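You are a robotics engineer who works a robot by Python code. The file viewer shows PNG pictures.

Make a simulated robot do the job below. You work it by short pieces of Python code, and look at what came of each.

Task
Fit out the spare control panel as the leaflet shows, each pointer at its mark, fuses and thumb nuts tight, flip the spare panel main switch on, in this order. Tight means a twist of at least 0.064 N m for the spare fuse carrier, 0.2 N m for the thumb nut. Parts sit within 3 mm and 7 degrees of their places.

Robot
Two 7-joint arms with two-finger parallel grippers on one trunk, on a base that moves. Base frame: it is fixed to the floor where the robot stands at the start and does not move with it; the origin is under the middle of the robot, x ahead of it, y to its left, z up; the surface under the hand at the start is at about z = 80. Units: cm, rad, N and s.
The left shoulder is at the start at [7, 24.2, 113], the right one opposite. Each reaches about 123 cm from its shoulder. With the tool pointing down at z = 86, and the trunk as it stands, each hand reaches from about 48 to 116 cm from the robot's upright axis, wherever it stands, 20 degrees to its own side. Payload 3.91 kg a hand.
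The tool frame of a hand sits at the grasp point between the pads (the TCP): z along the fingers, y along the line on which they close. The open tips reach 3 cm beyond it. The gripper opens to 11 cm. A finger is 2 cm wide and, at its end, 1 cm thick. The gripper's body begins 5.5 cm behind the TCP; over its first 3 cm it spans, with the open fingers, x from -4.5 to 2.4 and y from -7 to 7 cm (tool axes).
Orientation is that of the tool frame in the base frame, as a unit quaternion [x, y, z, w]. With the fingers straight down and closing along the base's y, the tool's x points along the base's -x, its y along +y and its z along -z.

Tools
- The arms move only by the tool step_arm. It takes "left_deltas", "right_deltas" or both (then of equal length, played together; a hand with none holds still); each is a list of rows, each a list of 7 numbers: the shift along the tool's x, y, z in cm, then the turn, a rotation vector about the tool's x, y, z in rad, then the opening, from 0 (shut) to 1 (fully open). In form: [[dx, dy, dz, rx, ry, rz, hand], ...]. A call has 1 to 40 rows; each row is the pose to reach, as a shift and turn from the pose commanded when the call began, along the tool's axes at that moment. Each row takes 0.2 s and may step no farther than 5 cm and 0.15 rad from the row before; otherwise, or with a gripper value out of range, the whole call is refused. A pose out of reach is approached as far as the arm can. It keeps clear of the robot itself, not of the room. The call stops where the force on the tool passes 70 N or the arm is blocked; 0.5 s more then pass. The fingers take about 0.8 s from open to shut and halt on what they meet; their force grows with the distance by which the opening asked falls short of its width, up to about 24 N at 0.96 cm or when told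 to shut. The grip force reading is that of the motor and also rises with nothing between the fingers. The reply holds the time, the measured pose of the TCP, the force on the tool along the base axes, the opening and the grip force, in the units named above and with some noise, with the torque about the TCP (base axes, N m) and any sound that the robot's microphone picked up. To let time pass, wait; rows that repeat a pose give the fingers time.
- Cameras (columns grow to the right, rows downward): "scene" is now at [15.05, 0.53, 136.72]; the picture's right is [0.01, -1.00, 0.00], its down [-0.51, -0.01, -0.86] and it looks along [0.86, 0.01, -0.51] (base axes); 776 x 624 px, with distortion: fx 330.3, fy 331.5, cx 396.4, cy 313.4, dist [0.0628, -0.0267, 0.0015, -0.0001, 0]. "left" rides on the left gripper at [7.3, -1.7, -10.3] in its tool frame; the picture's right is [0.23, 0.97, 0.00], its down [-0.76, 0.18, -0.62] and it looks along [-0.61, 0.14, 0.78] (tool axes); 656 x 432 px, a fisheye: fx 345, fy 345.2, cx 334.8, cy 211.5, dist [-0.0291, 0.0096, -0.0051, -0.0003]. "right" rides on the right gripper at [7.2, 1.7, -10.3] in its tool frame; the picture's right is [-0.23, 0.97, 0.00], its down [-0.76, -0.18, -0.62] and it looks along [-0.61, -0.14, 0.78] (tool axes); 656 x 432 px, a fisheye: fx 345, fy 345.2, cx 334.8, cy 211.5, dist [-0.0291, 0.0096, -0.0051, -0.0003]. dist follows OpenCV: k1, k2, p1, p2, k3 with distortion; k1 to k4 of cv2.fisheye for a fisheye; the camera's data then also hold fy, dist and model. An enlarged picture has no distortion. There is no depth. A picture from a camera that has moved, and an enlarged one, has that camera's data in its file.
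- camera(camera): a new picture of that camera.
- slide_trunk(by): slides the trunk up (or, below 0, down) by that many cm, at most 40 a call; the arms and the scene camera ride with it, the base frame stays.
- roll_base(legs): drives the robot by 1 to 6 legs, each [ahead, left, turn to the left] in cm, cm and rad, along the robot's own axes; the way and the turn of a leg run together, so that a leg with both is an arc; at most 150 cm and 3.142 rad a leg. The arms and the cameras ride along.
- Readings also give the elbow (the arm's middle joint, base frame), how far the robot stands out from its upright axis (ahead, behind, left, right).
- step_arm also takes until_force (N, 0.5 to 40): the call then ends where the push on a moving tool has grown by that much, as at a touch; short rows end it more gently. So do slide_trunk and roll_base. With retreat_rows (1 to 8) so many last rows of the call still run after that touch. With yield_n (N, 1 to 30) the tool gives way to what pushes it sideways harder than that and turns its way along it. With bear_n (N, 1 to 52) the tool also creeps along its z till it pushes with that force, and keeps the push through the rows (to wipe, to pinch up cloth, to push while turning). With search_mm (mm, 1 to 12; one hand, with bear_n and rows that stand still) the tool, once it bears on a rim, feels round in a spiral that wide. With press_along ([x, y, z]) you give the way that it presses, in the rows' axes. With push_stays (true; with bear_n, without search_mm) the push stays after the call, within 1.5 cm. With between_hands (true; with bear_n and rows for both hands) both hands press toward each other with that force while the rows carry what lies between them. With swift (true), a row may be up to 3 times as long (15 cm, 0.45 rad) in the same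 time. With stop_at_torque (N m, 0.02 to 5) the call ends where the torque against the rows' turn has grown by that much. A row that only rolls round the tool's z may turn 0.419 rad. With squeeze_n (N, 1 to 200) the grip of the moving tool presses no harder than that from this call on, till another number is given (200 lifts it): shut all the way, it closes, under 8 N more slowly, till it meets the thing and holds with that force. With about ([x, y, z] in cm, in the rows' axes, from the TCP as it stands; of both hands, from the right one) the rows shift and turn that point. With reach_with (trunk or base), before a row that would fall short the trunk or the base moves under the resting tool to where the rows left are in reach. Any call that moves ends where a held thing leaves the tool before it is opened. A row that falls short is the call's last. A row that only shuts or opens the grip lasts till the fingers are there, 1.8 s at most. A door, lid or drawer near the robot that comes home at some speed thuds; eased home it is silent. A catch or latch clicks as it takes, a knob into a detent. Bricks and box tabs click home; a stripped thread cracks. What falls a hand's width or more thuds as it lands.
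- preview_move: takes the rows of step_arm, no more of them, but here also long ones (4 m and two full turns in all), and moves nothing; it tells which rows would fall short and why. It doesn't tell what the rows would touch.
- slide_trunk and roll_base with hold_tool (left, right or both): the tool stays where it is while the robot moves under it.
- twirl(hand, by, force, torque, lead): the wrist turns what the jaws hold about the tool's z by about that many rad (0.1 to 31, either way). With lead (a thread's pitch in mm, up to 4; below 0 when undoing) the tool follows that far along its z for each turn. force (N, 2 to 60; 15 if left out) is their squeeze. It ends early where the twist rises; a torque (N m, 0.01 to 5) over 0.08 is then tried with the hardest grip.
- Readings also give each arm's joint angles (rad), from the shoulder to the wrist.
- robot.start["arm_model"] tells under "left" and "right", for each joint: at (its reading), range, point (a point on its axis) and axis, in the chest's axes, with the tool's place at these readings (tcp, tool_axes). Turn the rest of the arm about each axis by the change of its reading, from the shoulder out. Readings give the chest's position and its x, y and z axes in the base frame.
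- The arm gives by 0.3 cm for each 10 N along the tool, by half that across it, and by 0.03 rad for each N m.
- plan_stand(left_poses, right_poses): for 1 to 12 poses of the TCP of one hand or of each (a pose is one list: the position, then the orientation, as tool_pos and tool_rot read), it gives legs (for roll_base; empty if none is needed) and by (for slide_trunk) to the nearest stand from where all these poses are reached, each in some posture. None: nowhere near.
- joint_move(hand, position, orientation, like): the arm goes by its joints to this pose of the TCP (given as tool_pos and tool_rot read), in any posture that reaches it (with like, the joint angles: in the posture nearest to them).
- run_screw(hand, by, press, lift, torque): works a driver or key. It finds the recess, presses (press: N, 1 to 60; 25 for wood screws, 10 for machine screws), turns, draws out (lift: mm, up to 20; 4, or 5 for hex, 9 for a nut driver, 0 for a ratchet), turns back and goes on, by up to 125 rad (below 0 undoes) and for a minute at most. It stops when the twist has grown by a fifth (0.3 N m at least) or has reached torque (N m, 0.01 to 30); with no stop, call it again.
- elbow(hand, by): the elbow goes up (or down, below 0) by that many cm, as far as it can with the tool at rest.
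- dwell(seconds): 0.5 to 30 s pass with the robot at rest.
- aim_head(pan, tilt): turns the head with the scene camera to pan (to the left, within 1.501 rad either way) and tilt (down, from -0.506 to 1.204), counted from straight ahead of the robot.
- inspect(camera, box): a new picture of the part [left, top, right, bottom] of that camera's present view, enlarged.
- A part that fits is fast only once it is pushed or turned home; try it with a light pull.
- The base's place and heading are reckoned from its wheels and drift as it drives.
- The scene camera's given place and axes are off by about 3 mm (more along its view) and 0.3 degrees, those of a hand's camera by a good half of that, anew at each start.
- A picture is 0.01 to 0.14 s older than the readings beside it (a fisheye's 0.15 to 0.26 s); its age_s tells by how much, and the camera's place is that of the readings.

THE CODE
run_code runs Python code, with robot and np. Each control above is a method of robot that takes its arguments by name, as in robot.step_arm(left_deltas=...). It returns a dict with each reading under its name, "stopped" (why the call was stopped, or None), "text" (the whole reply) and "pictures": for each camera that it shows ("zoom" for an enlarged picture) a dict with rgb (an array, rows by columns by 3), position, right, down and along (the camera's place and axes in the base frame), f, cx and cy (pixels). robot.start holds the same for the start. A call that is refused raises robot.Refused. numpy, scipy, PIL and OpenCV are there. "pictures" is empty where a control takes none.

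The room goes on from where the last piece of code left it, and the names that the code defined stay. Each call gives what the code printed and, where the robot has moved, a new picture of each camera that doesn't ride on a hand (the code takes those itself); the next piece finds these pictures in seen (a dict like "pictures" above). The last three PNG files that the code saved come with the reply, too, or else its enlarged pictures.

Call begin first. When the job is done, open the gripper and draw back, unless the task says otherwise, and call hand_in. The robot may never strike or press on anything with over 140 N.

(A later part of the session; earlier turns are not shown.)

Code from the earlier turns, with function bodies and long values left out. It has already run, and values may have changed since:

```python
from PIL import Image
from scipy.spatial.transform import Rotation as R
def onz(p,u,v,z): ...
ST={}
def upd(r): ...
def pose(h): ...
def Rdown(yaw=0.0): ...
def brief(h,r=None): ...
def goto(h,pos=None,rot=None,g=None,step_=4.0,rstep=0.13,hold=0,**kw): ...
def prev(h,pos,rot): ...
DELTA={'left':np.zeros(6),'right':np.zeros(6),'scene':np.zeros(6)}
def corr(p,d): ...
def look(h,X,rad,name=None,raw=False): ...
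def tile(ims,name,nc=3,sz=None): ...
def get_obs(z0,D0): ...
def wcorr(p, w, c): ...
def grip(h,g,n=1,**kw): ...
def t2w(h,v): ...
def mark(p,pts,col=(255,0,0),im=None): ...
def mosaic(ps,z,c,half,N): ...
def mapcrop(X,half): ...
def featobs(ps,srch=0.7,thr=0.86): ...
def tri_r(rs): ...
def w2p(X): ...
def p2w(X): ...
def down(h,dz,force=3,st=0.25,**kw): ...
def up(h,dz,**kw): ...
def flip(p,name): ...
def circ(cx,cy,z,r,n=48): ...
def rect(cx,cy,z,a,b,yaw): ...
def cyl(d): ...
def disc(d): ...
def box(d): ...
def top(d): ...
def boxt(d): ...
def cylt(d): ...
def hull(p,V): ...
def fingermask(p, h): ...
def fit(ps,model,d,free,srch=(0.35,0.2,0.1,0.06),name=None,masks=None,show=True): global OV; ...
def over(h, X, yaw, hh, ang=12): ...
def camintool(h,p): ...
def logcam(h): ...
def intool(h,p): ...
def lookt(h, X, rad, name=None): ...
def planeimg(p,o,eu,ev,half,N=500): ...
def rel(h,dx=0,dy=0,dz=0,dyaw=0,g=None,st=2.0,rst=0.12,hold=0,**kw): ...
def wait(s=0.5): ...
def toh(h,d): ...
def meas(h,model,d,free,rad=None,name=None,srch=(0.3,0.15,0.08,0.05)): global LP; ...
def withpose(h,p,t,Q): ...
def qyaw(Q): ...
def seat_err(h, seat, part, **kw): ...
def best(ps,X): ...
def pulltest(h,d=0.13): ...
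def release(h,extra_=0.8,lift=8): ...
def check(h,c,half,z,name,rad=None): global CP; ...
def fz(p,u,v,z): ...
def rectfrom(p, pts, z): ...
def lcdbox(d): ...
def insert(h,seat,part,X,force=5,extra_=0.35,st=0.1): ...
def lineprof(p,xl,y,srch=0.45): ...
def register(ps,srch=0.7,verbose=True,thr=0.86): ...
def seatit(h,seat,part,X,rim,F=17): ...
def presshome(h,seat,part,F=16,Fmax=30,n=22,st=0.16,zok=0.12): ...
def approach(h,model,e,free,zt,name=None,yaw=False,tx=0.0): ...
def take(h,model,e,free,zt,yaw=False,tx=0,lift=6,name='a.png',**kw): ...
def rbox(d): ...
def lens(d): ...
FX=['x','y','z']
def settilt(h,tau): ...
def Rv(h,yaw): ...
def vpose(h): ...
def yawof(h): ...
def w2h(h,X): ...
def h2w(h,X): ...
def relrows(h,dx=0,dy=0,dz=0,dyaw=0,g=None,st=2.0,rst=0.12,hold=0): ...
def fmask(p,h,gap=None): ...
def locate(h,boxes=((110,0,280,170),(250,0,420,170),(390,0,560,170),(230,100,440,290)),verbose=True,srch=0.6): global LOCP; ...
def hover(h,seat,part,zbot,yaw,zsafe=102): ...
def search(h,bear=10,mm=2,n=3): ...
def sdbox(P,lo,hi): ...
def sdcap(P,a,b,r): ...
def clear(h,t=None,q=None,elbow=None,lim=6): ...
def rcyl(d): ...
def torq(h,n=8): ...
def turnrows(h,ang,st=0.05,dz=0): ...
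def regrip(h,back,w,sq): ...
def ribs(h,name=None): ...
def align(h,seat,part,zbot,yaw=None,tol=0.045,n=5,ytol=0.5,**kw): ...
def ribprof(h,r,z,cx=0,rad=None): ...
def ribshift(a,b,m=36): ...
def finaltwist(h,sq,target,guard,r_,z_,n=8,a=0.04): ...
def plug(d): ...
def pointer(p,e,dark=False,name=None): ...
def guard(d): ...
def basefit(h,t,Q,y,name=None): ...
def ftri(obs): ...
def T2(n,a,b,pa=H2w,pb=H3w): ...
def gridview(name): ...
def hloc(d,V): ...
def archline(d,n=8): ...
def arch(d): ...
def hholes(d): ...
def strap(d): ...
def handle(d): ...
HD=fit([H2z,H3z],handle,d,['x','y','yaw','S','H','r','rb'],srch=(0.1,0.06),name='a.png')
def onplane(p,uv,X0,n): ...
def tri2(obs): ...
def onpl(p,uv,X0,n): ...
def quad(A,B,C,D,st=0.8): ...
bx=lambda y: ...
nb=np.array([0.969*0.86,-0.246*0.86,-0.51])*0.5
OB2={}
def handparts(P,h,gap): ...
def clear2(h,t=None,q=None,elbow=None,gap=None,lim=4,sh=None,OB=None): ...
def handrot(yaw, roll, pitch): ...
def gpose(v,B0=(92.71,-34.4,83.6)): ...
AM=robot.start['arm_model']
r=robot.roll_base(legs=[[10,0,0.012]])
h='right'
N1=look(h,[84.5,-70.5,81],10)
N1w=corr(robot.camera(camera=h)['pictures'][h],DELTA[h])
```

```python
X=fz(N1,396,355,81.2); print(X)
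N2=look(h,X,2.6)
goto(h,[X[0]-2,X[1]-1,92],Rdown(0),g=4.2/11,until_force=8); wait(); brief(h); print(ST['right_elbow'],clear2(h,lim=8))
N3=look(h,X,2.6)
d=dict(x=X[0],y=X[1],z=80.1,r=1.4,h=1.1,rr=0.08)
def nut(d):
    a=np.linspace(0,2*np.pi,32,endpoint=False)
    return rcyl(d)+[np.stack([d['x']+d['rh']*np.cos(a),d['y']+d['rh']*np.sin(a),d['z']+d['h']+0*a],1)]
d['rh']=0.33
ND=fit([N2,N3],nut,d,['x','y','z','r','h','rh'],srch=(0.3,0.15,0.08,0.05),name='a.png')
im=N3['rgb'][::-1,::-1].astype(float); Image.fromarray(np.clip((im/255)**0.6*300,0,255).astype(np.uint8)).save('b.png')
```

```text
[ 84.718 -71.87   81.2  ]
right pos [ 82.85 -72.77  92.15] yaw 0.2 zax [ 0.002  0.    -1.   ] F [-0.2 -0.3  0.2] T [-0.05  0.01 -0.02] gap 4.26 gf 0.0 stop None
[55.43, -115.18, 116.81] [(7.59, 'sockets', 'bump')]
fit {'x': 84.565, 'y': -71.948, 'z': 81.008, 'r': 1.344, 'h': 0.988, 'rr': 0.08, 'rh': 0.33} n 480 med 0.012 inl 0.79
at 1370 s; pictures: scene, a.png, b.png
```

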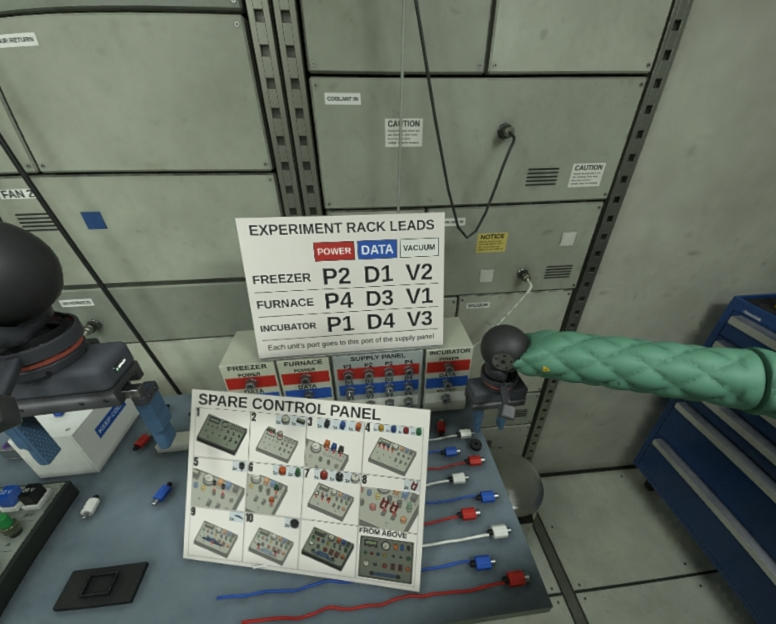

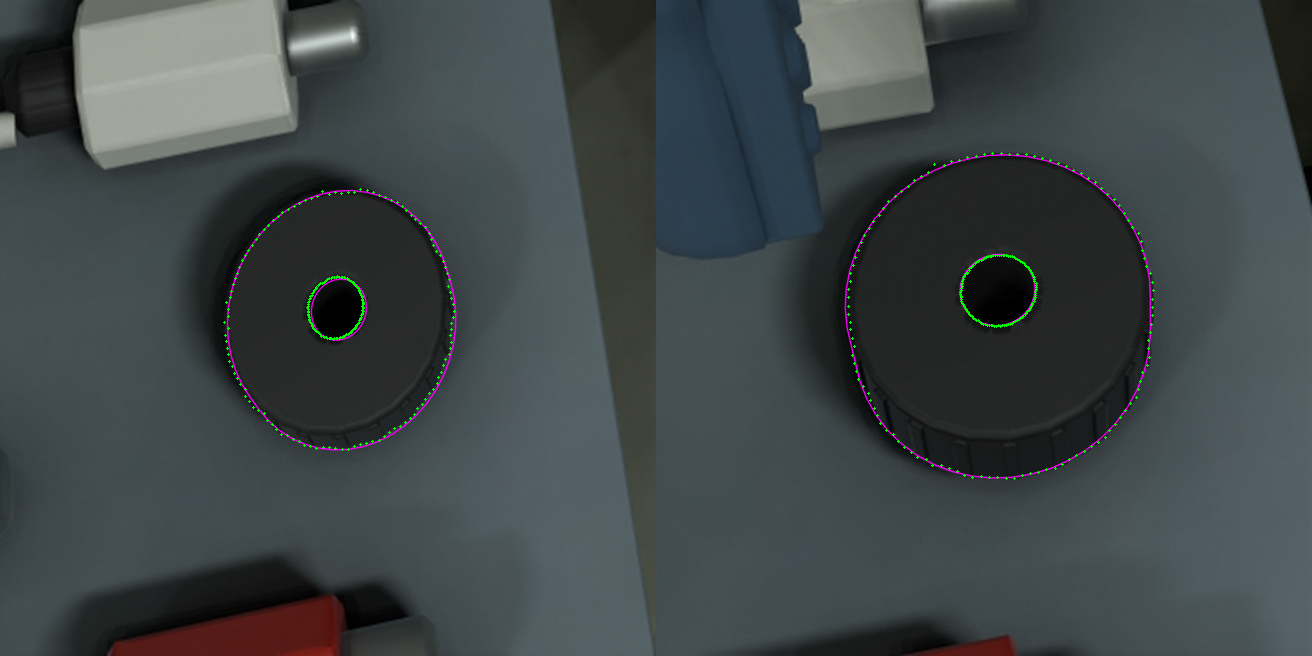

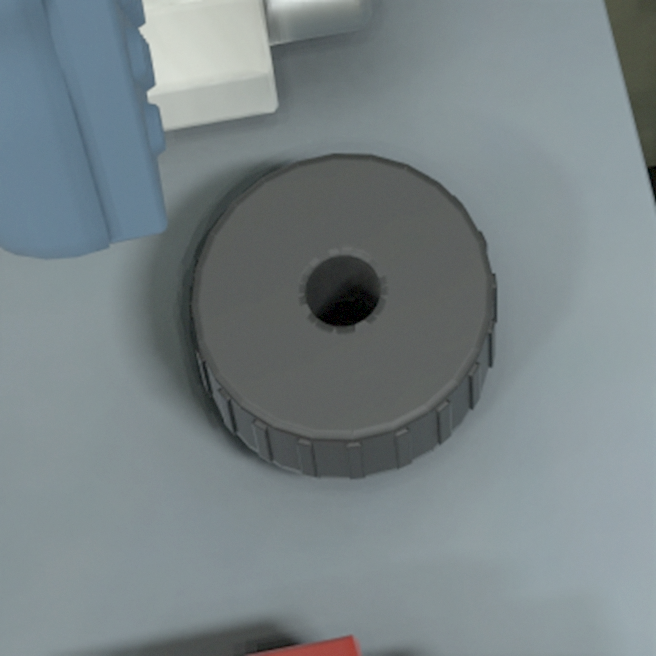

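```python
settilt(h,40)
tq=([77,-76,88],Rv(h,15)); print(prev(h,*tq)['text'],clear2(h,*tq,ST['right_elbow'],lim=8))
goto(h,[78,-76,93],Rv(h,15),g=7/11,until_force=8); print(ST['right_elbow']); goto(h,*tq,until_force=8); wait(); brief(h); print(ST['right_elbow'],clear2(h,lim=8))
N4=look(h,[84.6,-71.9,81.2],2.4)
ND=fit([N2,N3,N4],nut,dict(ND,z=80.8),['x','y','z','r','h','rh'],srch=(0.4,0.2,0.1,0.05))
tile([OV[2],np.clip((N4['rgb'][::-1,::-1]/255)**0.6*300,0,255).astype(np.uint8)],'a.png',nc=2)
```

```text
every row is in reach
every row is in reach []
[40.82, -121.0, 119.34]
right pos [ 77.02 -75.99  87.97] yaw 14.9 zax [ 0.622  0.168 -0.765] F [-0.2  0.   0.9] T [0.   0.   0.03] gap 6.93 gf 0.1 stop None
[41.15, -121.0, 117.75] []
fit {'x': 84.685, 'y': -71.877, 'z': 80.518, 'r': 1.368, 'h': 1.064, 'rr': 0.08, 'rh': 0.334} n 698 med 0.009 inl 0.88
at 1376 s; pictures: scene, a.png
```

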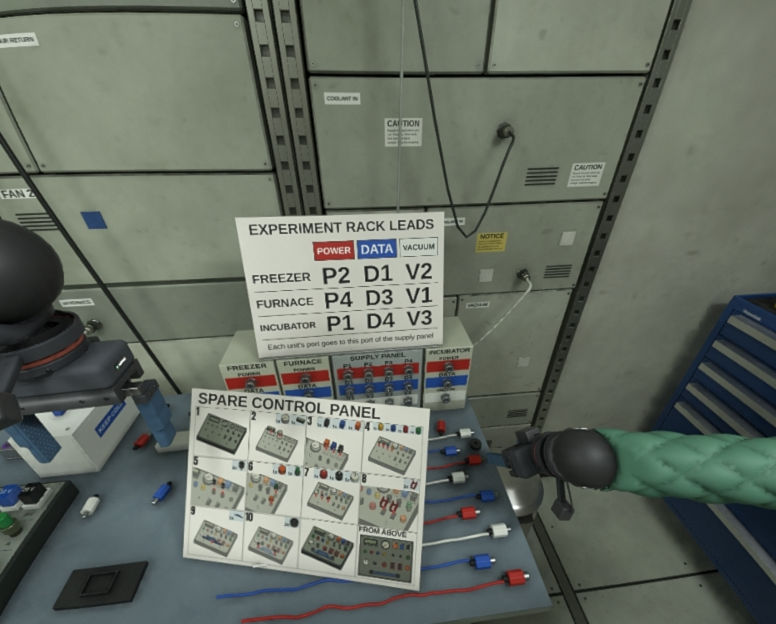

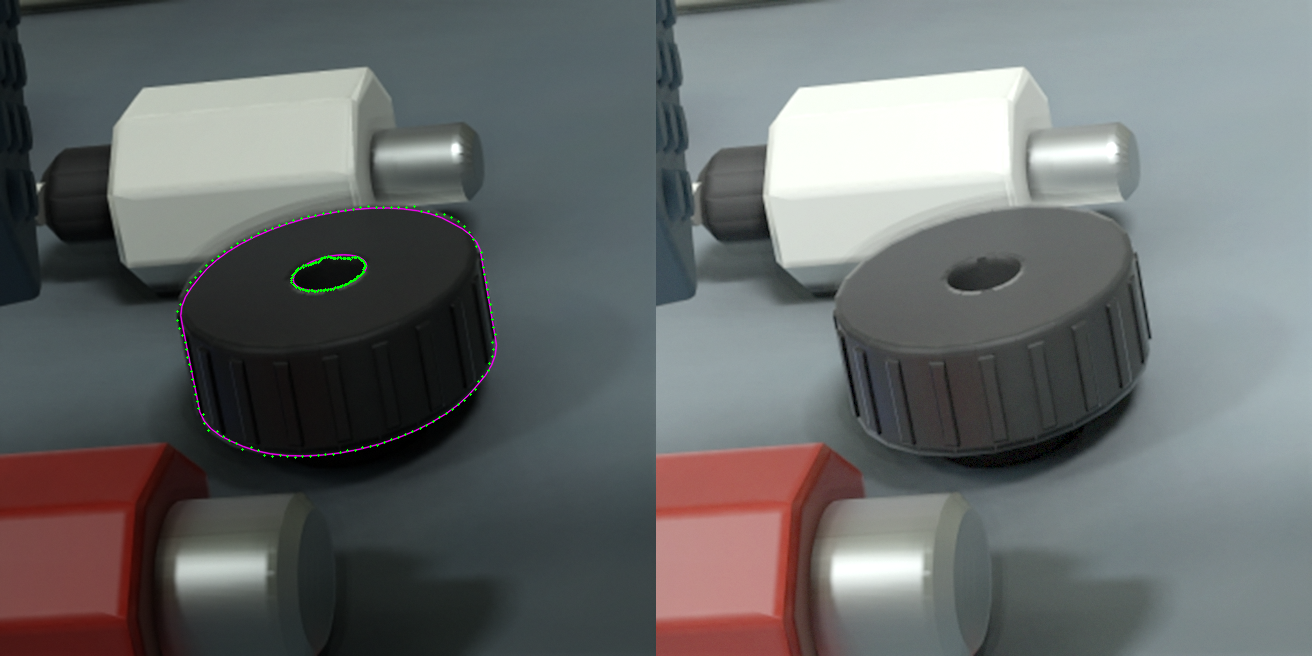

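```python
goto(h,[79,-75,93],Rv(h,15)); settilt(h,0); ND.update(r=1.385,h=1.08,z=80.53)
goto(h,[ND['x'],ND['y'],92],Rdown(0),g=4.0/11); goto(h,[ND['x'],ND['y'],88],Rdown(0),step_=1.5,until_force=5); wait(); brief(h); print(ST['right_elbow'],clear2(h,lim=8),FX)
e=toh(h,ND); print(e); meas(h,nut,e,['x','y','z']); e=meas(h,nut,e,['x','y'],name='b.png')
e=take(h,nut,e,['x','y'],-2.85)
```

```text
right pos [ 84.65 -72.07  88.  ] yaw 0.1 zax [ 0.  0. -1.] F [-1.   0.2  1.4] T [0.01 0.04 0.02] gap 4.08 gf 0.0 stop None
[56.98, -113.68, 114.95] [(5.68, 'sockets', 'bump'), (6.63, 'sockets', 'flange'), (7.23, 'boxes', 'bump'), (7.78, 'sockets', 'body'), (7.98, 'boxes', 'forearm')] ['x', 'y', 'z']
{'x': np.float64(0.03550942399381747), 'y': np.float64(0.1928558871215343), 'z': np.float64(-7.469999999999999), 'r': 1.385, 'h': 1.08, 'rr': 0.08, 'rh': 0.33373454714822376}
fit {'x': 0.08, 'y': 0.067, 'z': -7.752, 'r': 1.385, 'h': 1.08, 'rr': 0.08, 'rh': 0.334} n 240 med 0.009 inl 0.99
fit {'x': -0.048, 'y': 0.099, 'z': np.float64(-7.47), 'r': 1.385, 'h': 1.08, 'rr': 0.08, 'rh': 0.334} n 237 med 0.004 inl 0.82
fit {'x': -0.002, 'y': 0.013, 'z': np.float64(-2.89), 'r': 1.385, 'h': 1.08, 'rr': 0.08, 'rh': 0.334} n 235 med 0.005 inl 0.85
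right pos [ 84.6  -71.82  83.46] yaw 0.1 zax [ 0.  0. -1.] F [-0.1  0.1 -0.2] T [0.   0.   0.01] gap 4.08 gf 0.1 stop None
right pos [ 84.59 -71.79  83.5 ] yaw 0.1 zax [ 0.    -0.002 -1.   ] F [ 0.2  0.2 -0.3] T [ 0.02 -0.03 -0.02] gap 2.55 gf 23.9 stop None
fit {'x': 0.007, 'y': -0.003, 'z': np.float64(-2.89), 'r': 1.385, 'h': 1.08, 'rr': 0.08, 'rh': 0.334} n 188 med 0.004 inl 0.85
right pos [ 84.54 -71.74  89.6 ] yaw 0.1 zax [ 0.    -0.002 -1.   ] F [-0.4 -0.3  0.3] T [-0.01  0.03  0.  ] gap 2.55 gf 23.8 stop None
fit {'x': 0.12, 'y': -0.028, 'z': -3.067, 'r': 1.385, 'h': 1.08, 'rr': 0.08, 'rh': 0.334} n 191 med 0.009 inl 1.00
fit {'x': 0.012, 'y': -0.004, 'z': np.float64(-2.89), 'r': 1.385, 'h': 1.08, 'rr': 0.08, 'rh': 0.334} n 191 med 0.007 inl 0.86
at 1387 s; pictures: scene, b.png, a.png
```

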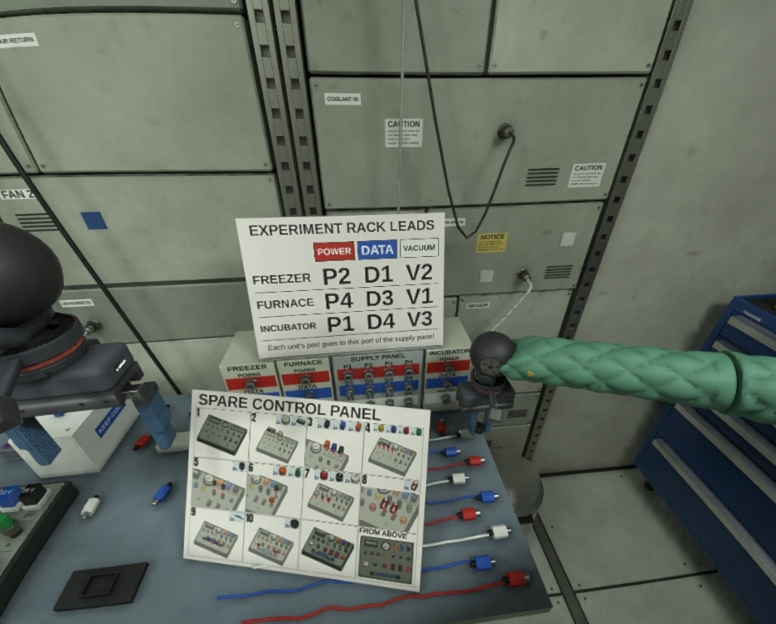

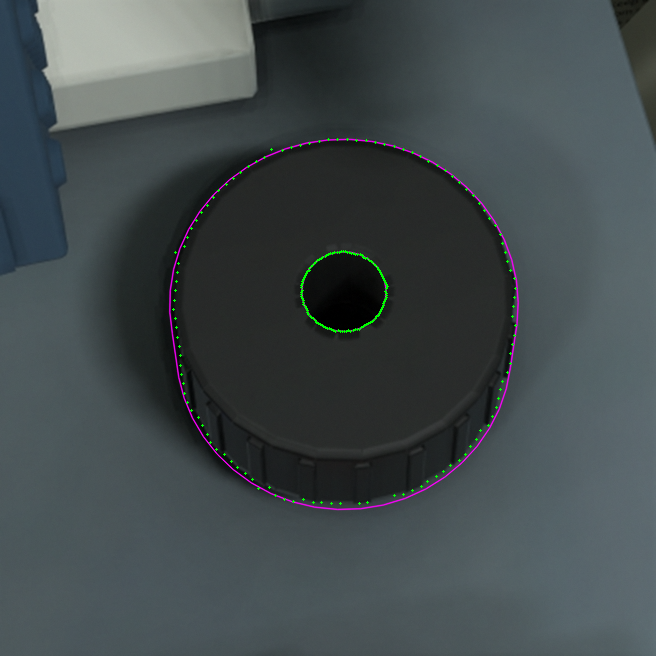

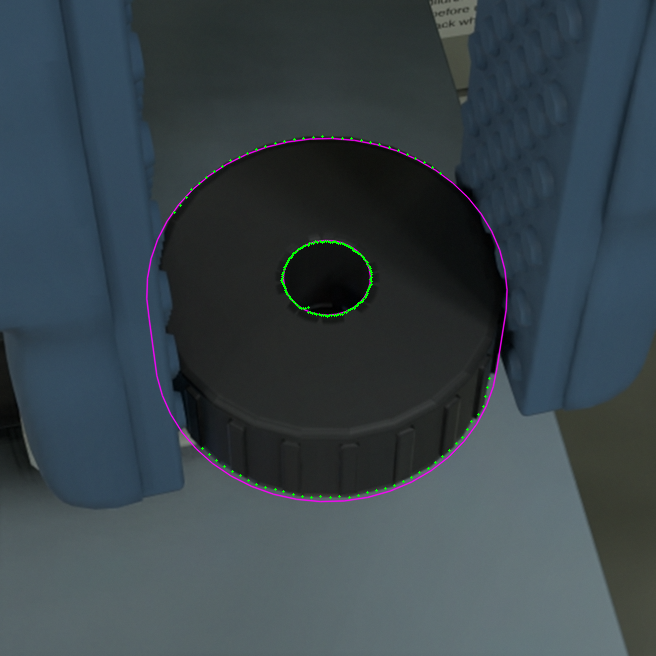

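```python
NE=e
p,q=pose(h); goto(h,[p[0],p[1],108],q); goto(h,[66,-88,116],q); wait(); brief(h); print(ST['right_elbow'])
r=robot.roll_base(legs=[[-12,0,0],[0,62,0]]); upd(r); print(r['stopped'],ST['robot x, y, heading'],ST['stands out'])
upd(robot.aim_head(pan=-0.2,tilt=0.85)); wait(); brief(h); print(ST['right_elbow'])
print(prev(h,[62,-6,84],Rdown(0))['text'])
```

```text
right pos [ 65.84 -87.99 116.2 ] yaw 0.1 zax [ 0.  0. -1.] F [ 0.  -0.4  0.3] T [ 0.03 -0.02  0.02] gap 2.55 gf 24.0 stop None
[30.22, -123.12, 127.79]
None [10.34, 17.44, -0.003] [50.3, 27.0, 81.7, 87.1]
right pos [ 54.15 -26.55 116.11] yaw -0.2 zax [ 0.004 -0.002 -1.   ] F [-0.3 -0.5  0.2] T [0.   0.04 0.  ] gap 2.55 gf 23.7 stop None
[18.54, -61.53, 127.27]
every row is in reach
every row is in reach
at 1399 s; pictures: scene
```

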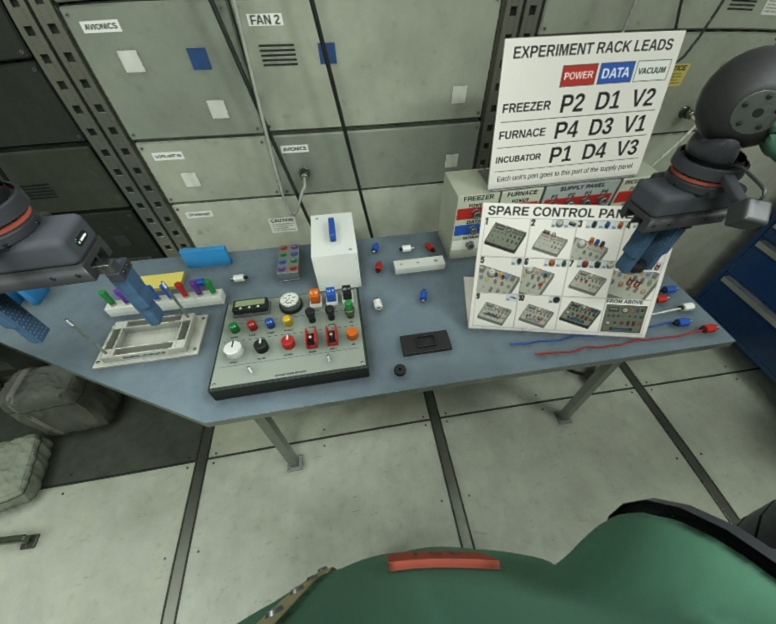

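```python
sp=seen['scene']
for n,uv in (('plate',(425,343)),('plate back',(423,334)),('white',(378,304)),('blue',(423,295)),('nut1',(400,370)),('panel right',(368,350)),('leaflet BL',(468,327))): print(n,onz(sp,*uv,80.5).round(1))
goto(h,[65,-5,112],Rdown(0)); print(ST['right_elbow'],clear2(h,lim=10))
goto(h,[76,1,100],Rdown(0),until_force=8); wait(); brief(h); print(ST['right_elbow'],clear2(h,lim=10))
p=look(h,[76,1,80.1],12); flip(p,'a.png')
```

```text
plate [69.5 -1.5 80.5]
plate back [72.3 -1.8 80.5]
white [84.8  7.7 80.5]
blue [85.6 -5.3 80.5]
nut1 [63.3  6.2 80.5]
panel right [70.3 12.6 80.5]
leaflet BL [ 72.1 -13.7  80.5]
[47.96, -51.49, 122.64] []
right pos [ 76.09   1.   100.03] yaw 0.3 zax [ 0.002 -0.004 -1.   ] F [0.7 0.6 0. ] T [-0.01  0.   -0.03] gap 2.55 gf 24.0 stop None
[55.04, -44.88, 116.45] []
at 1409 s; pictures: scene, a.png
```

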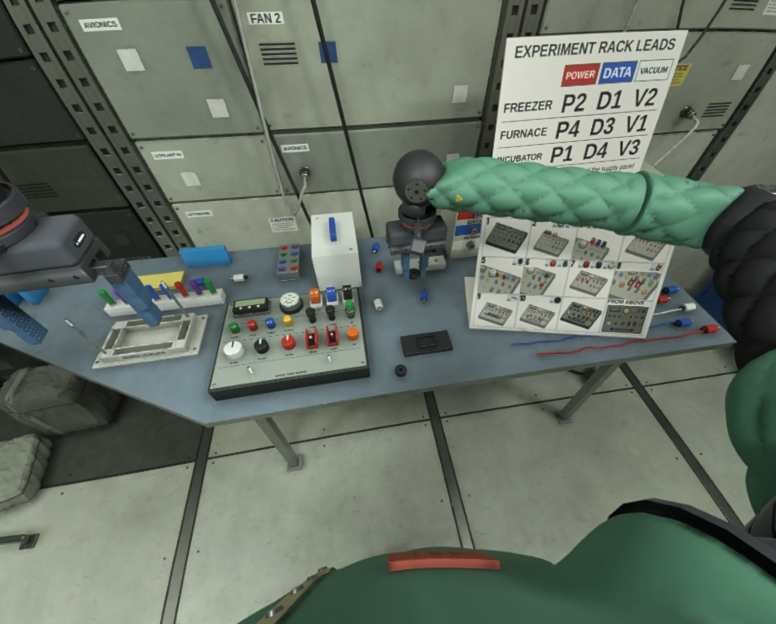

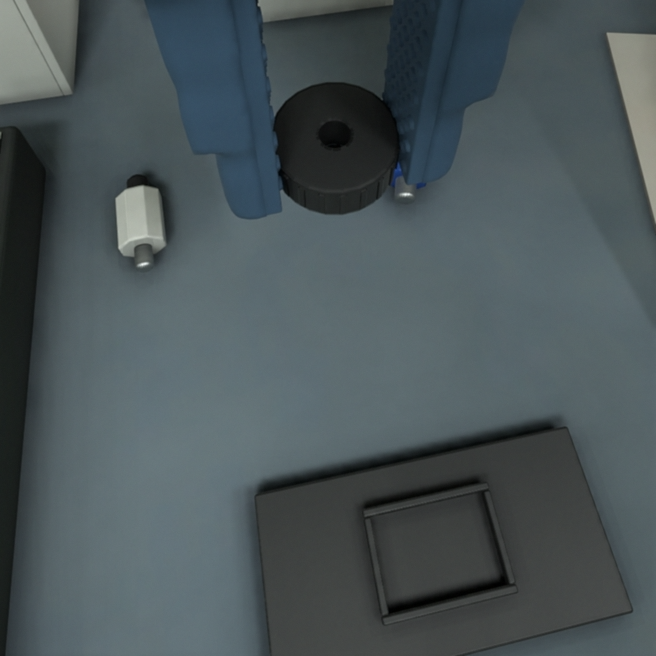

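```python
goto(h,[77,1.5,90],Rdown(0),until_force=8); print(ST['right_elbow'],clear2(h,lim=10))
goto(h,[77,1.5,84.4],Rdown(0),step_=1.5,until_force=5); print(ST['right_elbow'],clear2(h,lim=10)); wait()
r=rel(h,dz=-1.4,st=0.12,until_force=2.5); wait(); brief(h)
if r['stopped']:
    release(h,1.2,8); brief(h)
    e=meas(h,nut,dict(NE,r=1.36,x=0,y=0,z=NE['z']-8),['x','y','z'],name='a.png'); print(h2w(h,[e['x'],e['y'],e['z']]))
```

```text
[54.77, -43.99, 112.43] []
[54.21, -43.31, 109.71] [(7.91, 'leaflet', 'forearm'), (9.81, 'leaflet', 'body')]
  >> ["stopped in row 10 (right hand): the force on the tool changed by as much as was asked; the commanded pose now lies on the row's line, as far along as the tool got"]
right pos [76.94  1.5  83.51] yaw -0.2 zax [ 0.     0.004 -1.   ] F [-0.2 -0.1  0.3] T [ 0.01  0.02 -0.02] gap 2.55 gf 24.0 stop None
right pos [76.95  1.47 91.45] yaw -0.2 zax [-0.002  0.002 -1.   ] F [ 0.6  0.4 -0.6] T [ 0.02  0.   -0.03] gap 3.73 gf 0.1 stop None
fit {'x': 0.048, 'y': -0.014, 'z': -10.846, 'r': 1.36, 'h': 1.08, 'rr': 0.08, 'rh': 0.334} n 240 med 0.010 inl 0.95
[76.976  1.478 80.604]
at 1424 s; pictures: scene, a.png
```

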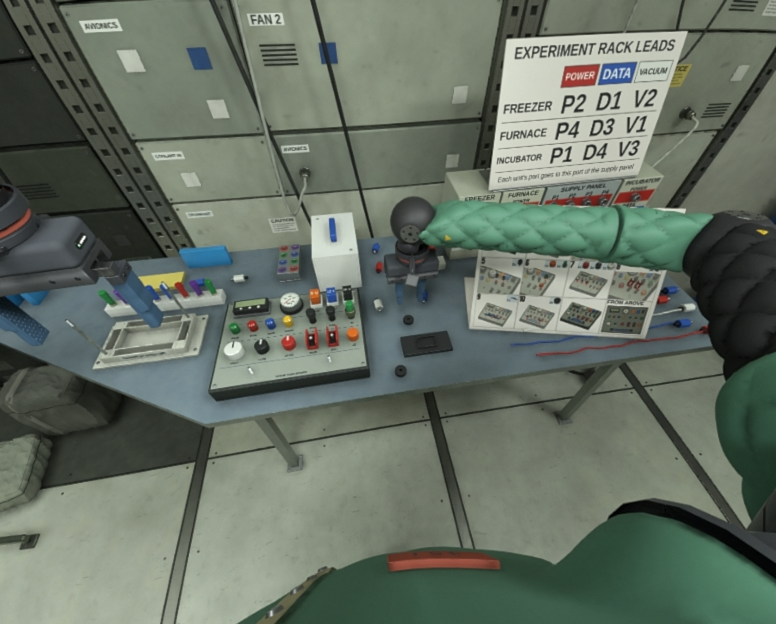

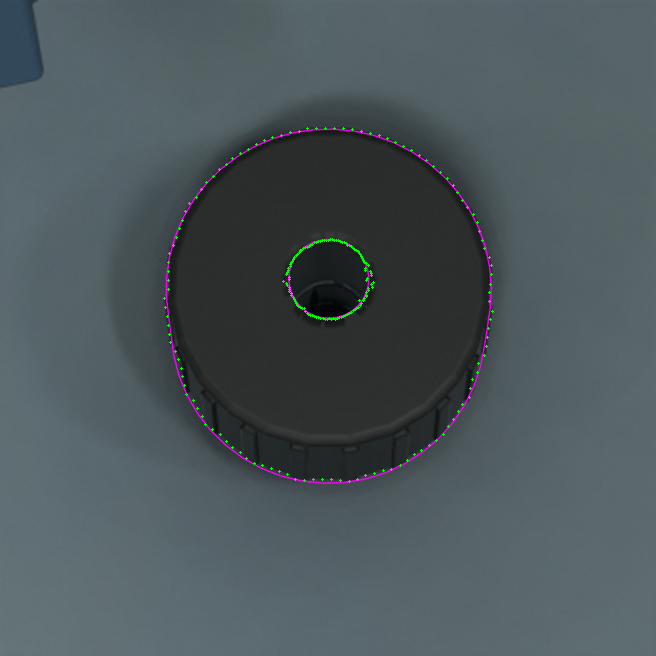

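```python
goto(h,[72,0,110],Rdown(0),g=1.0); goto(h,[55,-22,118],Rdown(0)); wait(); brief(h); print(ST['right_elbow'])
upd(robot.aim_head(pan=0.1,tilt=0.55))
r=robot.roll_base(legs=[[0,-69,0],[12.5,0,0.003]]); upd(r); print(r['stopped'],ST['robot x, y, heading'],ST['stands out']); wait(); brief('left'); brief('right'); print(ST['left_elbow'],ST['right_elbow'])
```

```text
right pos [ 54.88 -21.95 117.99] yaw -0.2 zax [-0.002 -0.004 -1.   ] F [-0.2  0.2  0.8] T [ 0.02  0.   -0.01] gap 10.97 gf 0.0 stop None
[24.53, -61.05, 126.72]
None [23.26, -52.13, 0.009] [50.9, 27.0, 81.8, 86.4]
left pos [ 67.82 -23.99 118.61] yaw 0.3 zax [ 0.002 -0.004 -1.   ] F [ 0.2 -0.6  0.2] T [ 0.   -0.01  0.  ] gap 10.95 gf 0.1 stop None
right pos [ 67.78 -90.24 117.98] yaw 0.3 zax [-0.002 -0.004 -1.   ] F [-0.6  0.4 -0.7] T [-0.02  0.02 -0.03] gap 10.97 gf 0.1 stop None
[51.95, 22.09, 125.56] [38.01, -129.28, 126.77]
at 1437 s; pictures: scene
```

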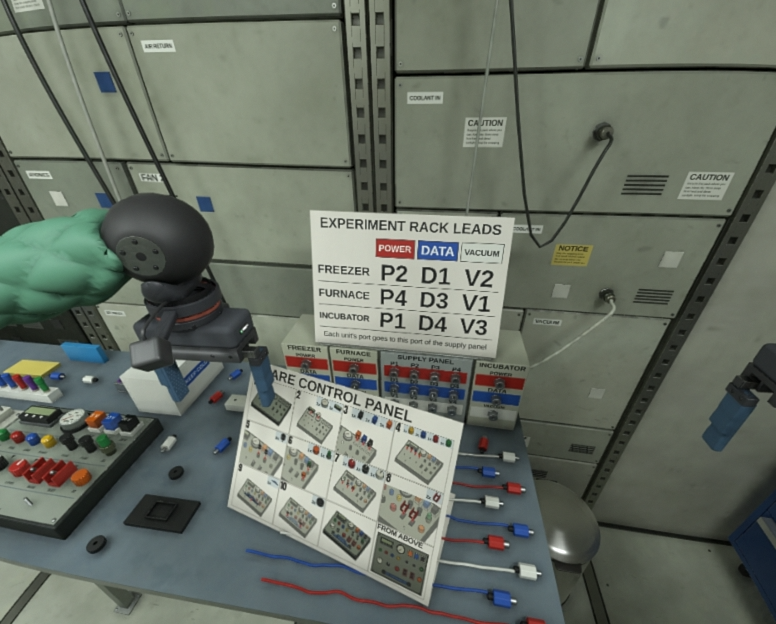

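```python
goto('left',[78,0,118],Rdown(-30))
h='right'
goto(h,[84,-62,115],Rdown(0)); goto(h,[89,-52,112],Rdown(0),until_force=8); wait(); brief(h); print(ST['right_elbow'],clear2(h,lim=8))
V1=look(h,[92,-40,86],16); flip(V1,'a.png'); V1h=look(h,[92.7,-35,81],10)
goto(h,[90,-35,112],Rdown(0),until_force=8); wait(); brief(h); print(ST['right_elbow'],clear2(h,lim=8))
V2=look(h,[92,-40,86],16); flip(V2,'b.png'); V2h=look(h,[92.7,-35,81],10); flip(V2h,'c.png')
```

```text
right pos [ 89.34 -52.11 112.08] yaw -0.2 zax [-0.002 -0.002 -1.   ] F [-0.5  0.1  0.5] T [-0.03  0.01 -0.02] gap 10.97 gf 0.0 stop None
[78.37, -100.57, 122.5] []
right pos [ 89.58 -34.9  111.99] yaw 0.2 zax [ 0.006  0.008 -1.   ] F [-0.8  0.   0.2] T [-0.01  0.01  0.02] gap 10.97 gf 0.0 stop None
[83.52, -84.67, 122.53] [(5.93, 'leaflet', 'finger')]
at 1456 s; pictures: scene, a.png, b.png, c.png
```

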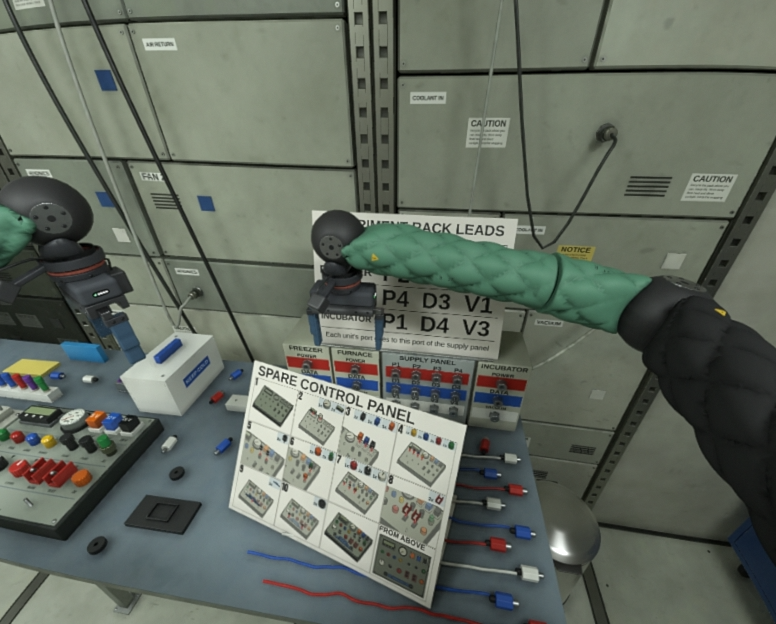

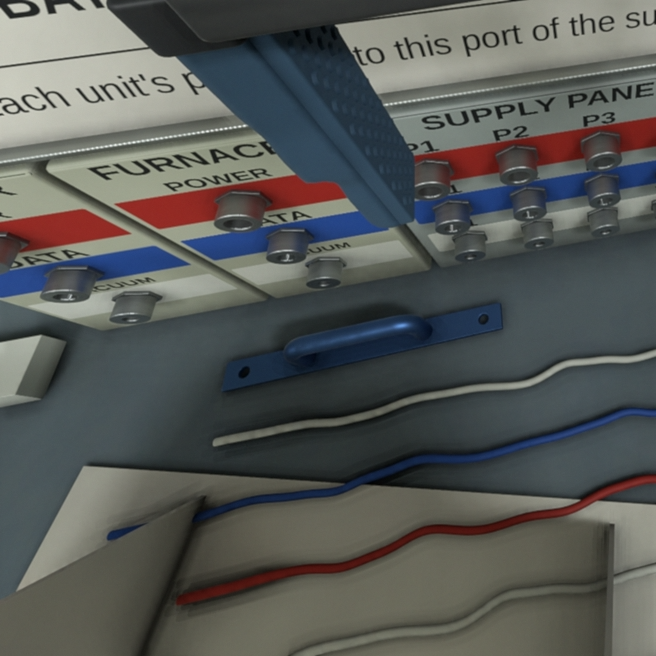

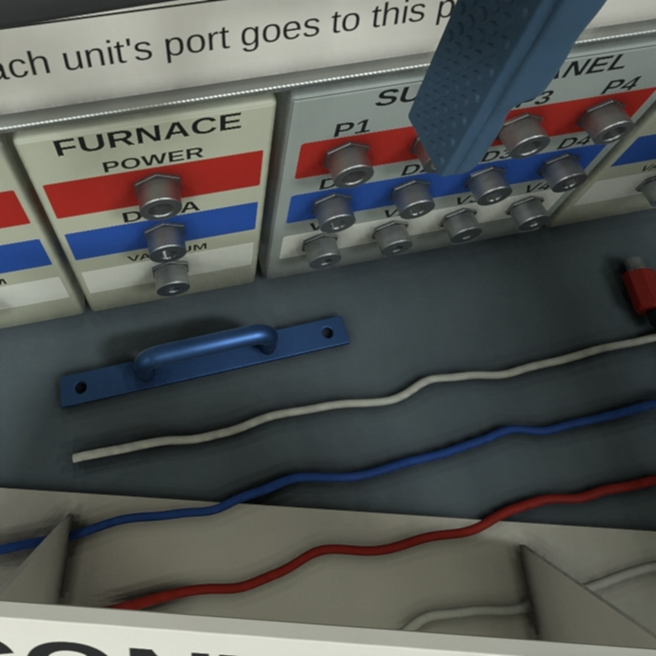

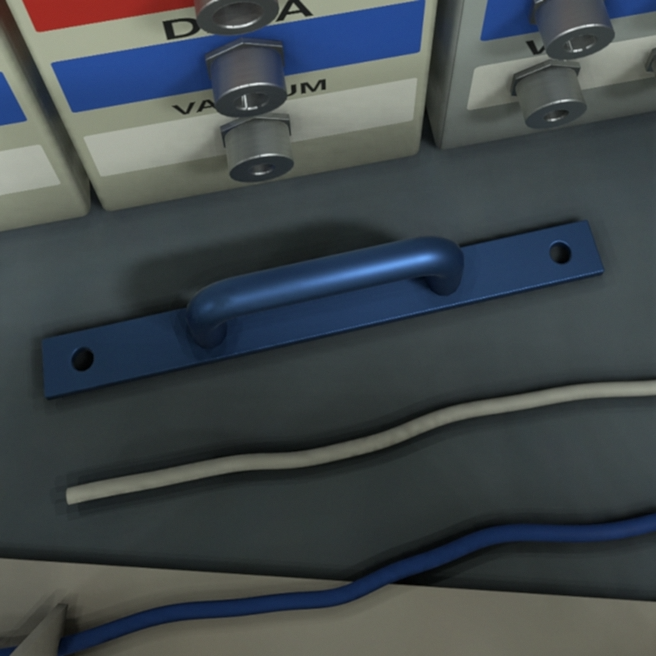

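```python
P_={}
for n,a,b in (('holeL',(244,372),(80,387)),('holeR',(483,320),(327,333)),('f_pow',(237,223),(159,211)),('f_dat',(286,257),(167,253)),('f_vac',(323,283),(173,289)),('P1',(431,189),(352,178)),('D1',(454,227),(338,223)),('V1',(470,255),(324,260)),('V2',(538,242),(396,247)),('V3',(605,229),(466,233)),('D2',(532,213),(417,208)),('rib1',(207,497),(70,515)),('rib2',(610,524),(523,545)),('lead',(214,443),(73,458))):
    P_[n]=T2(n,a,b,V1,V2)
HD2=dict(HD,x=(P_['holeL'][0]+P_['holeR'][0])/2,y=(P_['holeL'][1]+P_['holeR'][1])/2,z=P_['holeL'][2]-0.45)
HD2=fit([V1h,V2h],handle,HD2,['x','y','z','yaw'],srch=(0.3,0.15,0.08))
HD2=fit([V1h,V2h],handle,HD2,['x','y','z','yaw','S','H','rb','r','a','b'],srch=(0.15,0.08,0.05),name='a.png')
sp=corr(seen['scene'],DELTA['scene']) if 'scene' in DELTA else seen['scene']
print('leaflet TL',onz(sp,254,360,106.6),'TR',onz(sp,465,423,106.6),'BL',onz(sp,229,509,80.4),'BR',onz(sp,430,605,80.4))
print('top edge',fz(V2,0,602,106.6),fz(V2,656,652,106.6))
```

```text
holeL [ 93.8  -26.67  79.67] [2.1 2.2]
holeR [ 93.31 -43.42  79.85] [1.1 1.2]
f_pow [ 96.92 -33.62  95.19] [2.8 2.9]
f_dat [ 96.93 -33.68  89.93] [1.4 1.4]
f_vac [ 96.88 -33.7   84.66] [1.8 1.9]
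P1 [ 96.55 -43.68  95.12] [2.8 3. ]
D1 [ 96.48 -43.75  89.94] [1.1 1.2]
V1 [ 96.52 -43.66  84.62] [1.2 1.3]
V2 [ 96.24 -48.52  84.8 ] [1.4 1.5]
V3 [ 96.07 -53.43  84.86] [1.  1.1]
D2 [ 96.33 -48.67  89.85] [0.6 0.6]
rib1 [ 87.1  -25.38  79.08] [2.3 2.4]
rib2 [ 79.97 -50.    80.35] [2.3 2.5]
lead [ 89.72 -26.05  80.56] [2.3 2.3]
fit {'x': 93.421, 'y': -35.125, 'z': 79.84, 'a': 18.932, 'b': 1.772, 'h': 0.444, 'yaw': -91.582, 'rh': 0.351, 'S': 4.106, 'H': 3.391, 'rb': 0.785, 'r': 0.545} n 838 med 0.045 inl 0.41
fit {'x': 93.497, 'y': -35.14, 'z': 79.792, 'a': 19.026, 'b': 1.647, 'h': 0.444, 'yaw': -92.037, 'rh': 0.351, 'S': 3.89, 'H': 2.498, 'rb': 0.769, 'r': 0.807} n 867 med 0.022 inl 0.57
leaflet TL [ 86.305 -16.665 106.6  ] TR [ 75.063 -57.417 106.6  ] BL [ 71.447 -13.031  80.4  ] BR [ 60.549 -53.449  80.4  ]
top edge [ 82.89  -28.888 106.6  ] [ 79.348 -41.117 106.6  ]
at 1456 s; pictures: a.png
```

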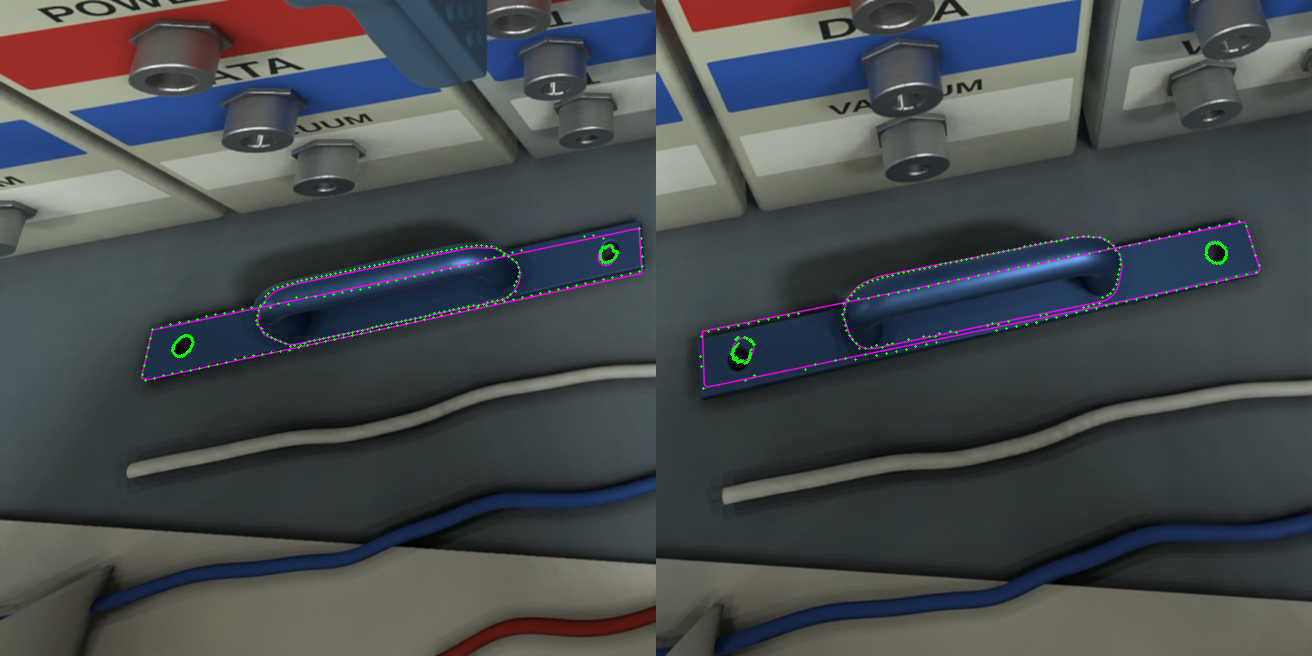

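```python
out=[]
for p in (V1h,V2h):
    d=dict(HD,x=93.3,y=-35.05,z=80.12,yaw=-91.6)
    d=fit(p,strap,d,['x','y','yaw'],srch=(0.4,0.3,0.15,0.08)); d=fit(p,strap,d,['x','y','yaw','z'],srch=(0.15,0.08,0.05)); d=fit(p,arch,d,['S','H','rb','r'],srch=(0.2,0.1,0.05)); d=fit(p,handle,d,['x'],srch=(0.05,)); out.append((d,OV[0]))
tile([o[1] for o in out],'a.png',nc=2)
```

```text
fit {'x': 93.504, 'y': -35.328, 'z': 80.12, 'a': 18.932, 'b': 1.772, 'h': 0.444, 'yaw': -91.427, 'rh': 0.351, 'S': 4.106, 'H': 3.391, 'rb': 0.785, 'r': 0.545} n 359 med 0.001 inl 0.92
fit {'x': 93.495, 'y': -35.343, 'z': 80.156, 'a': 18.932, 'b': 1.772, 'h': 0.444, 'yaw': -91.427, 'rh': 0.351, 'S': 4.106, 'H': 3.391, 'rb': 0.785, 'r': 0.545} n 360 med 0.001 inl 0.92
fit {'x': 93.495, 'y': -35.343, 'z': 80.156, 'a': 18.932, 'b': 1.772, 'h': 0.444, 'yaw': -91.427, 'rh': 0.351, 'S': 3.992, 'H': 3.683, 'rb': 1.16, 'r': 0.563} n 98 med 0.008 inl 0.72
fit {'x': 93.495, 'y': -35.343, 'z': 80.156, 'a': 18.932, 'b': 1.772, 'h': 0.444, 'yaw': -91.427, 'rh': 0.351, 'S': 3.992, 'H': 3.683, 'rb': 1.16, 'r': 0.563} n 456 med 0.000 inl 0.90
fit {'x': 93.272, 'y': -35.038, 'z': 80.12, 'a': 18.932, 'b': 1.772, 'h': 0.444, 'yaw': -91.103, 'rh': 0.351, 'S': 4.106, 'H': 3.391, 'rb': 0.785, 'r': 0.545} n 360 med 0.012 inl 0.87
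fit {'x': 93.244, 'y': -35.035, 'z': 80.225, 'a': 18.932, 'b': 1.772, 'h': 0.444, 'yaw': -91.092, 'rh': 0.351, 'S': 4.106, 'H': 3.391, 'rb': 0.785, 'r': 0.545} n 360 med 0.001 inl 0.95
fit {'x': 93.244, 'y': -35.035, 'z': 80.225, 'a': 18.932, 'b': 1.772, 'h': 0.444, 'yaw': -91.092, 'rh': 0.351, 'S': 4.062, 'H': 3.754, 'rb': 1.497, 'r': 0.546} n 93 med 0.008 inl 0.86
fit {'x': 93.244, 'y': -35.035, 'z': 80.225, 'a': 18.932, 'b': 1.772, 'h': 0.444, 'yaw': -91.092, 'rh': 0.351, 'S': 4.062, 'H': 3.754, 'rb': 1.497, 'r': 0.546} n 452 med 0.000 inl 0.93
at 1456 s; pictures: a.png
```

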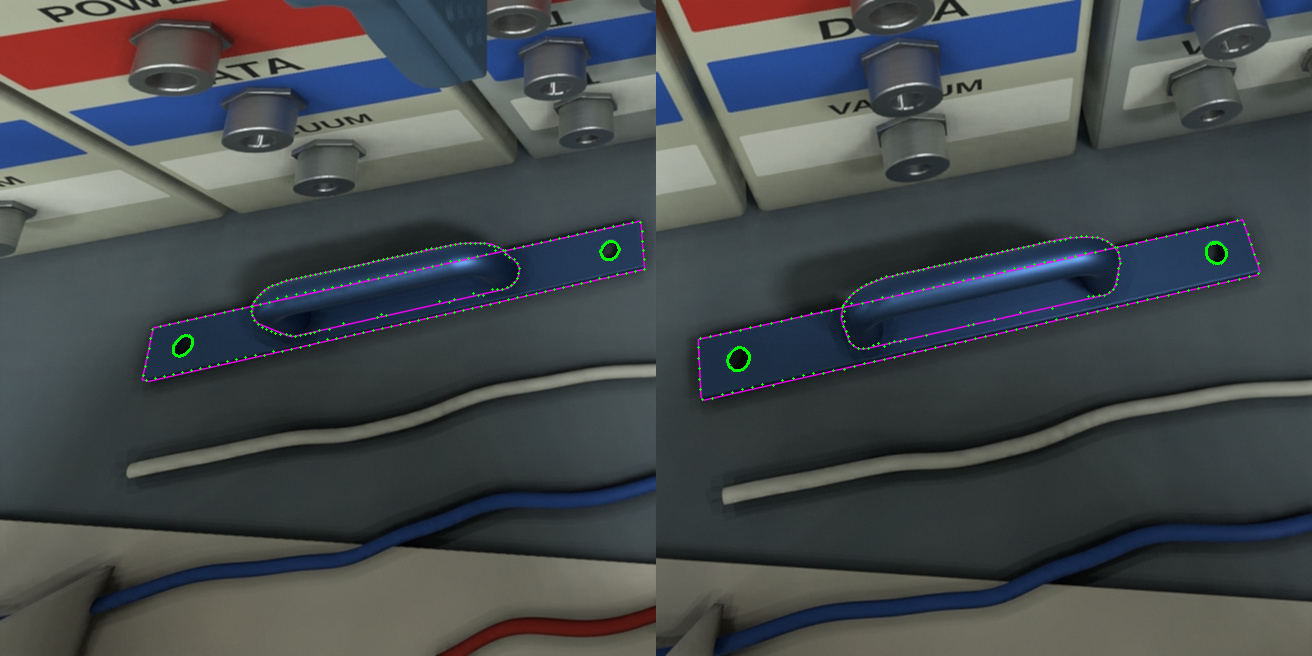

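```python
HD=dict(HD,x=93.37,y=-35.18,z=80.15,yaw=-91.25,S=4.02,H=3.68,rb=1.35,r=0.555)
Rz_=R.from_euler('z',-0.85,degrees=True); tf=lambda V:Rz_.apply(np.array(V,float)-[92.71,-34.36,0])+[93.37,-35.18,0]
OB_old=OB2; OB3={k:tf(OB_old[k]) for k in ('rib1','rib2','boxes','sign')}
LFq=[np.array(v) for v in ([71.6,-13.2,80.3],[60.4,-54.2,80.3],[74.6,-58.0,106.6],[86.2,-16.7,106.6])]
OB3['leaflet']=np.vstack([quad(*LFq,st=1.5),quad(*[v+nb for v in LFq],st=1.0)])
S_=[]; a=np.linspace(0,2*np.pi,12,endpoint=False)
for y in [-21,-32.9,-43.0,-47.9,-52.8,-57.7,-68]:
    for z in (85.4,90.6,95.7):
        for dx,rr in ((1.6,1.2),(0.9,1.2),(0.3,1.55)): S_.append(np.stack([bx(y)-dx+0*a,y+rr*np.cos(a),z+rr*np.sin(a)],1))
        S_.append([[bx(y)-1.6,y,z]])
OB3['sockets']=tf(np.vstack(S_)); OB2=OB3
def gpose(v):
    s,roll,pitch,dep=v
    q=R.from_euler('z',HD['yaw']+90,degrees=True)*handrot(-90,roll,pitch); B=hloc(HD,[s,0,HD['H']]); return B-q.apply([0,0,dep]),q
out=[]
for s in (1.0,1.6,2.2):
  for roll in np.arange(10,38,2.5):
    for pitch in np.arange(-5,36,5):
        t,q=gpose([s,roll,pitch,1.7]); W=t-q.apply([0,0,19]); c=clear2('right',t,q,W+[-3,-49,8],2.4,lim=9); out.append((c[0][0],s,roll,pitch,c[:3],W.round(1)))
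out.sort(key=lambda r:-r[0])
for o in out[:10]: print(o)
print([o for o in out if o[1]==1.6][:3])
```

```text
(1.42, 2.2, np.float64(25.0), np.int64(15), [(1.42, 'sockets', 'body'), (1.48, 'leaflet', 'forearm'), (1.66, 'sockets', 'finger')], array([ 84.8, -42.6, 102. ]))
(1.39, 2.2, np.float64(20.0), np.int64(10), [(1.39, 'sockets', 'body'), (1.47, 'boxes', 'body'), (1.75, 'sockets', 'finger')], array([ 86.3, -40.8, 103. ]))
(1.38, 2.2, np.float64(37.5), np.int64(30), [(1.38, 'sockets', 'body'), (1.48, 'sockets', 'finger'), (1.68, 'rib2', 'forearm')], array([ 82.2, -47.5,  98.1]))
(1.36, 2.2, np.float64(35.0), np.int64(25), [(1.36, 'sockets', 'body'), (1.47, 'sockets', 'finger'), (1.62, 'leaflet', 'forearm')], array([ 82.4, -45.9,  99.2]))
(1.31, 2.2, np.float64(22.5), np.int64(10), [(1.31, 'leaflet', 'forearm'), (1.54, 'leaflet', 'wrist'), (1.75, 'sockets', 'body')], array([ 85.4, -40.8, 102.7]))
(1.29, 2.2, np.float64(22.5), np.int64(15), [(1.29, 'sockets', 'body'), (1.7, 'boxes', 'body'), (1.7, 'sockets', 'finger')], array([ 85.6, -42.6, 102.3]))
(1.29, 2.2, np.float64(37.5), np.int64(25), [(1.29, 'leaflet', 'forearm'), (1.39, 'rib2', 'forearm'), (1.49, 'sockets', 'finger')], array([ 81.7, -45.9,  98.7]))
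(1.28, 1.6, np.float64(20.0), np.int64(10), [(1.28, 'sockets', 'finger'), (1.51, 'boxes', 'body'), (1.58, 'sockets', 'body')], array([ 86.3, -40.2, 103. ]))
(1.27, 2.2, np.float64(20.0), np.int64(5), [(1.27, 'leaflet', 'forearm'), (1.43, 'sockets', 'body'), (1.5, 'leaflet', 'wrist')], array([ 86.2, -39. , 103.2]))
(1.26, 1.6, np.float64(22.5), np.int64(15), [(1.26, 'sockets', 'finger'), (1.55, 'sockets', 'body'), (1.65, 'boxes', 'body')], array([ 85.6, -42. , 102.3]))
[(1.28, 1.6, np.float64(20.0), np.int64(10), [(1.28, 'sockets', 'finger'), (1.51, 'boxes', 'body'), (1.58, 'sockets', 'body')], array([ 86.3, -40.2, 103. ])), (1.26, 1.6, np.float64(22.5), np.int64(15), [(1.26, 'sockets', 'finger'), (1.55, 'sockets', 'body'), (1.65, 'boxes', 'body')], array([ 85.6, -42. , 102.3])), (1.22, 1.6, np.float64(25.0), np.int64(15), [(1.22, 'sockets', 'finger'), (1.35, 'leaflet', 'forearm'), (1.57, 'leaflet', 'wrist')], array([ 84.8, -42. , 102. ]))]
at 1456 s; pictures: none, as the robot has not moved
```

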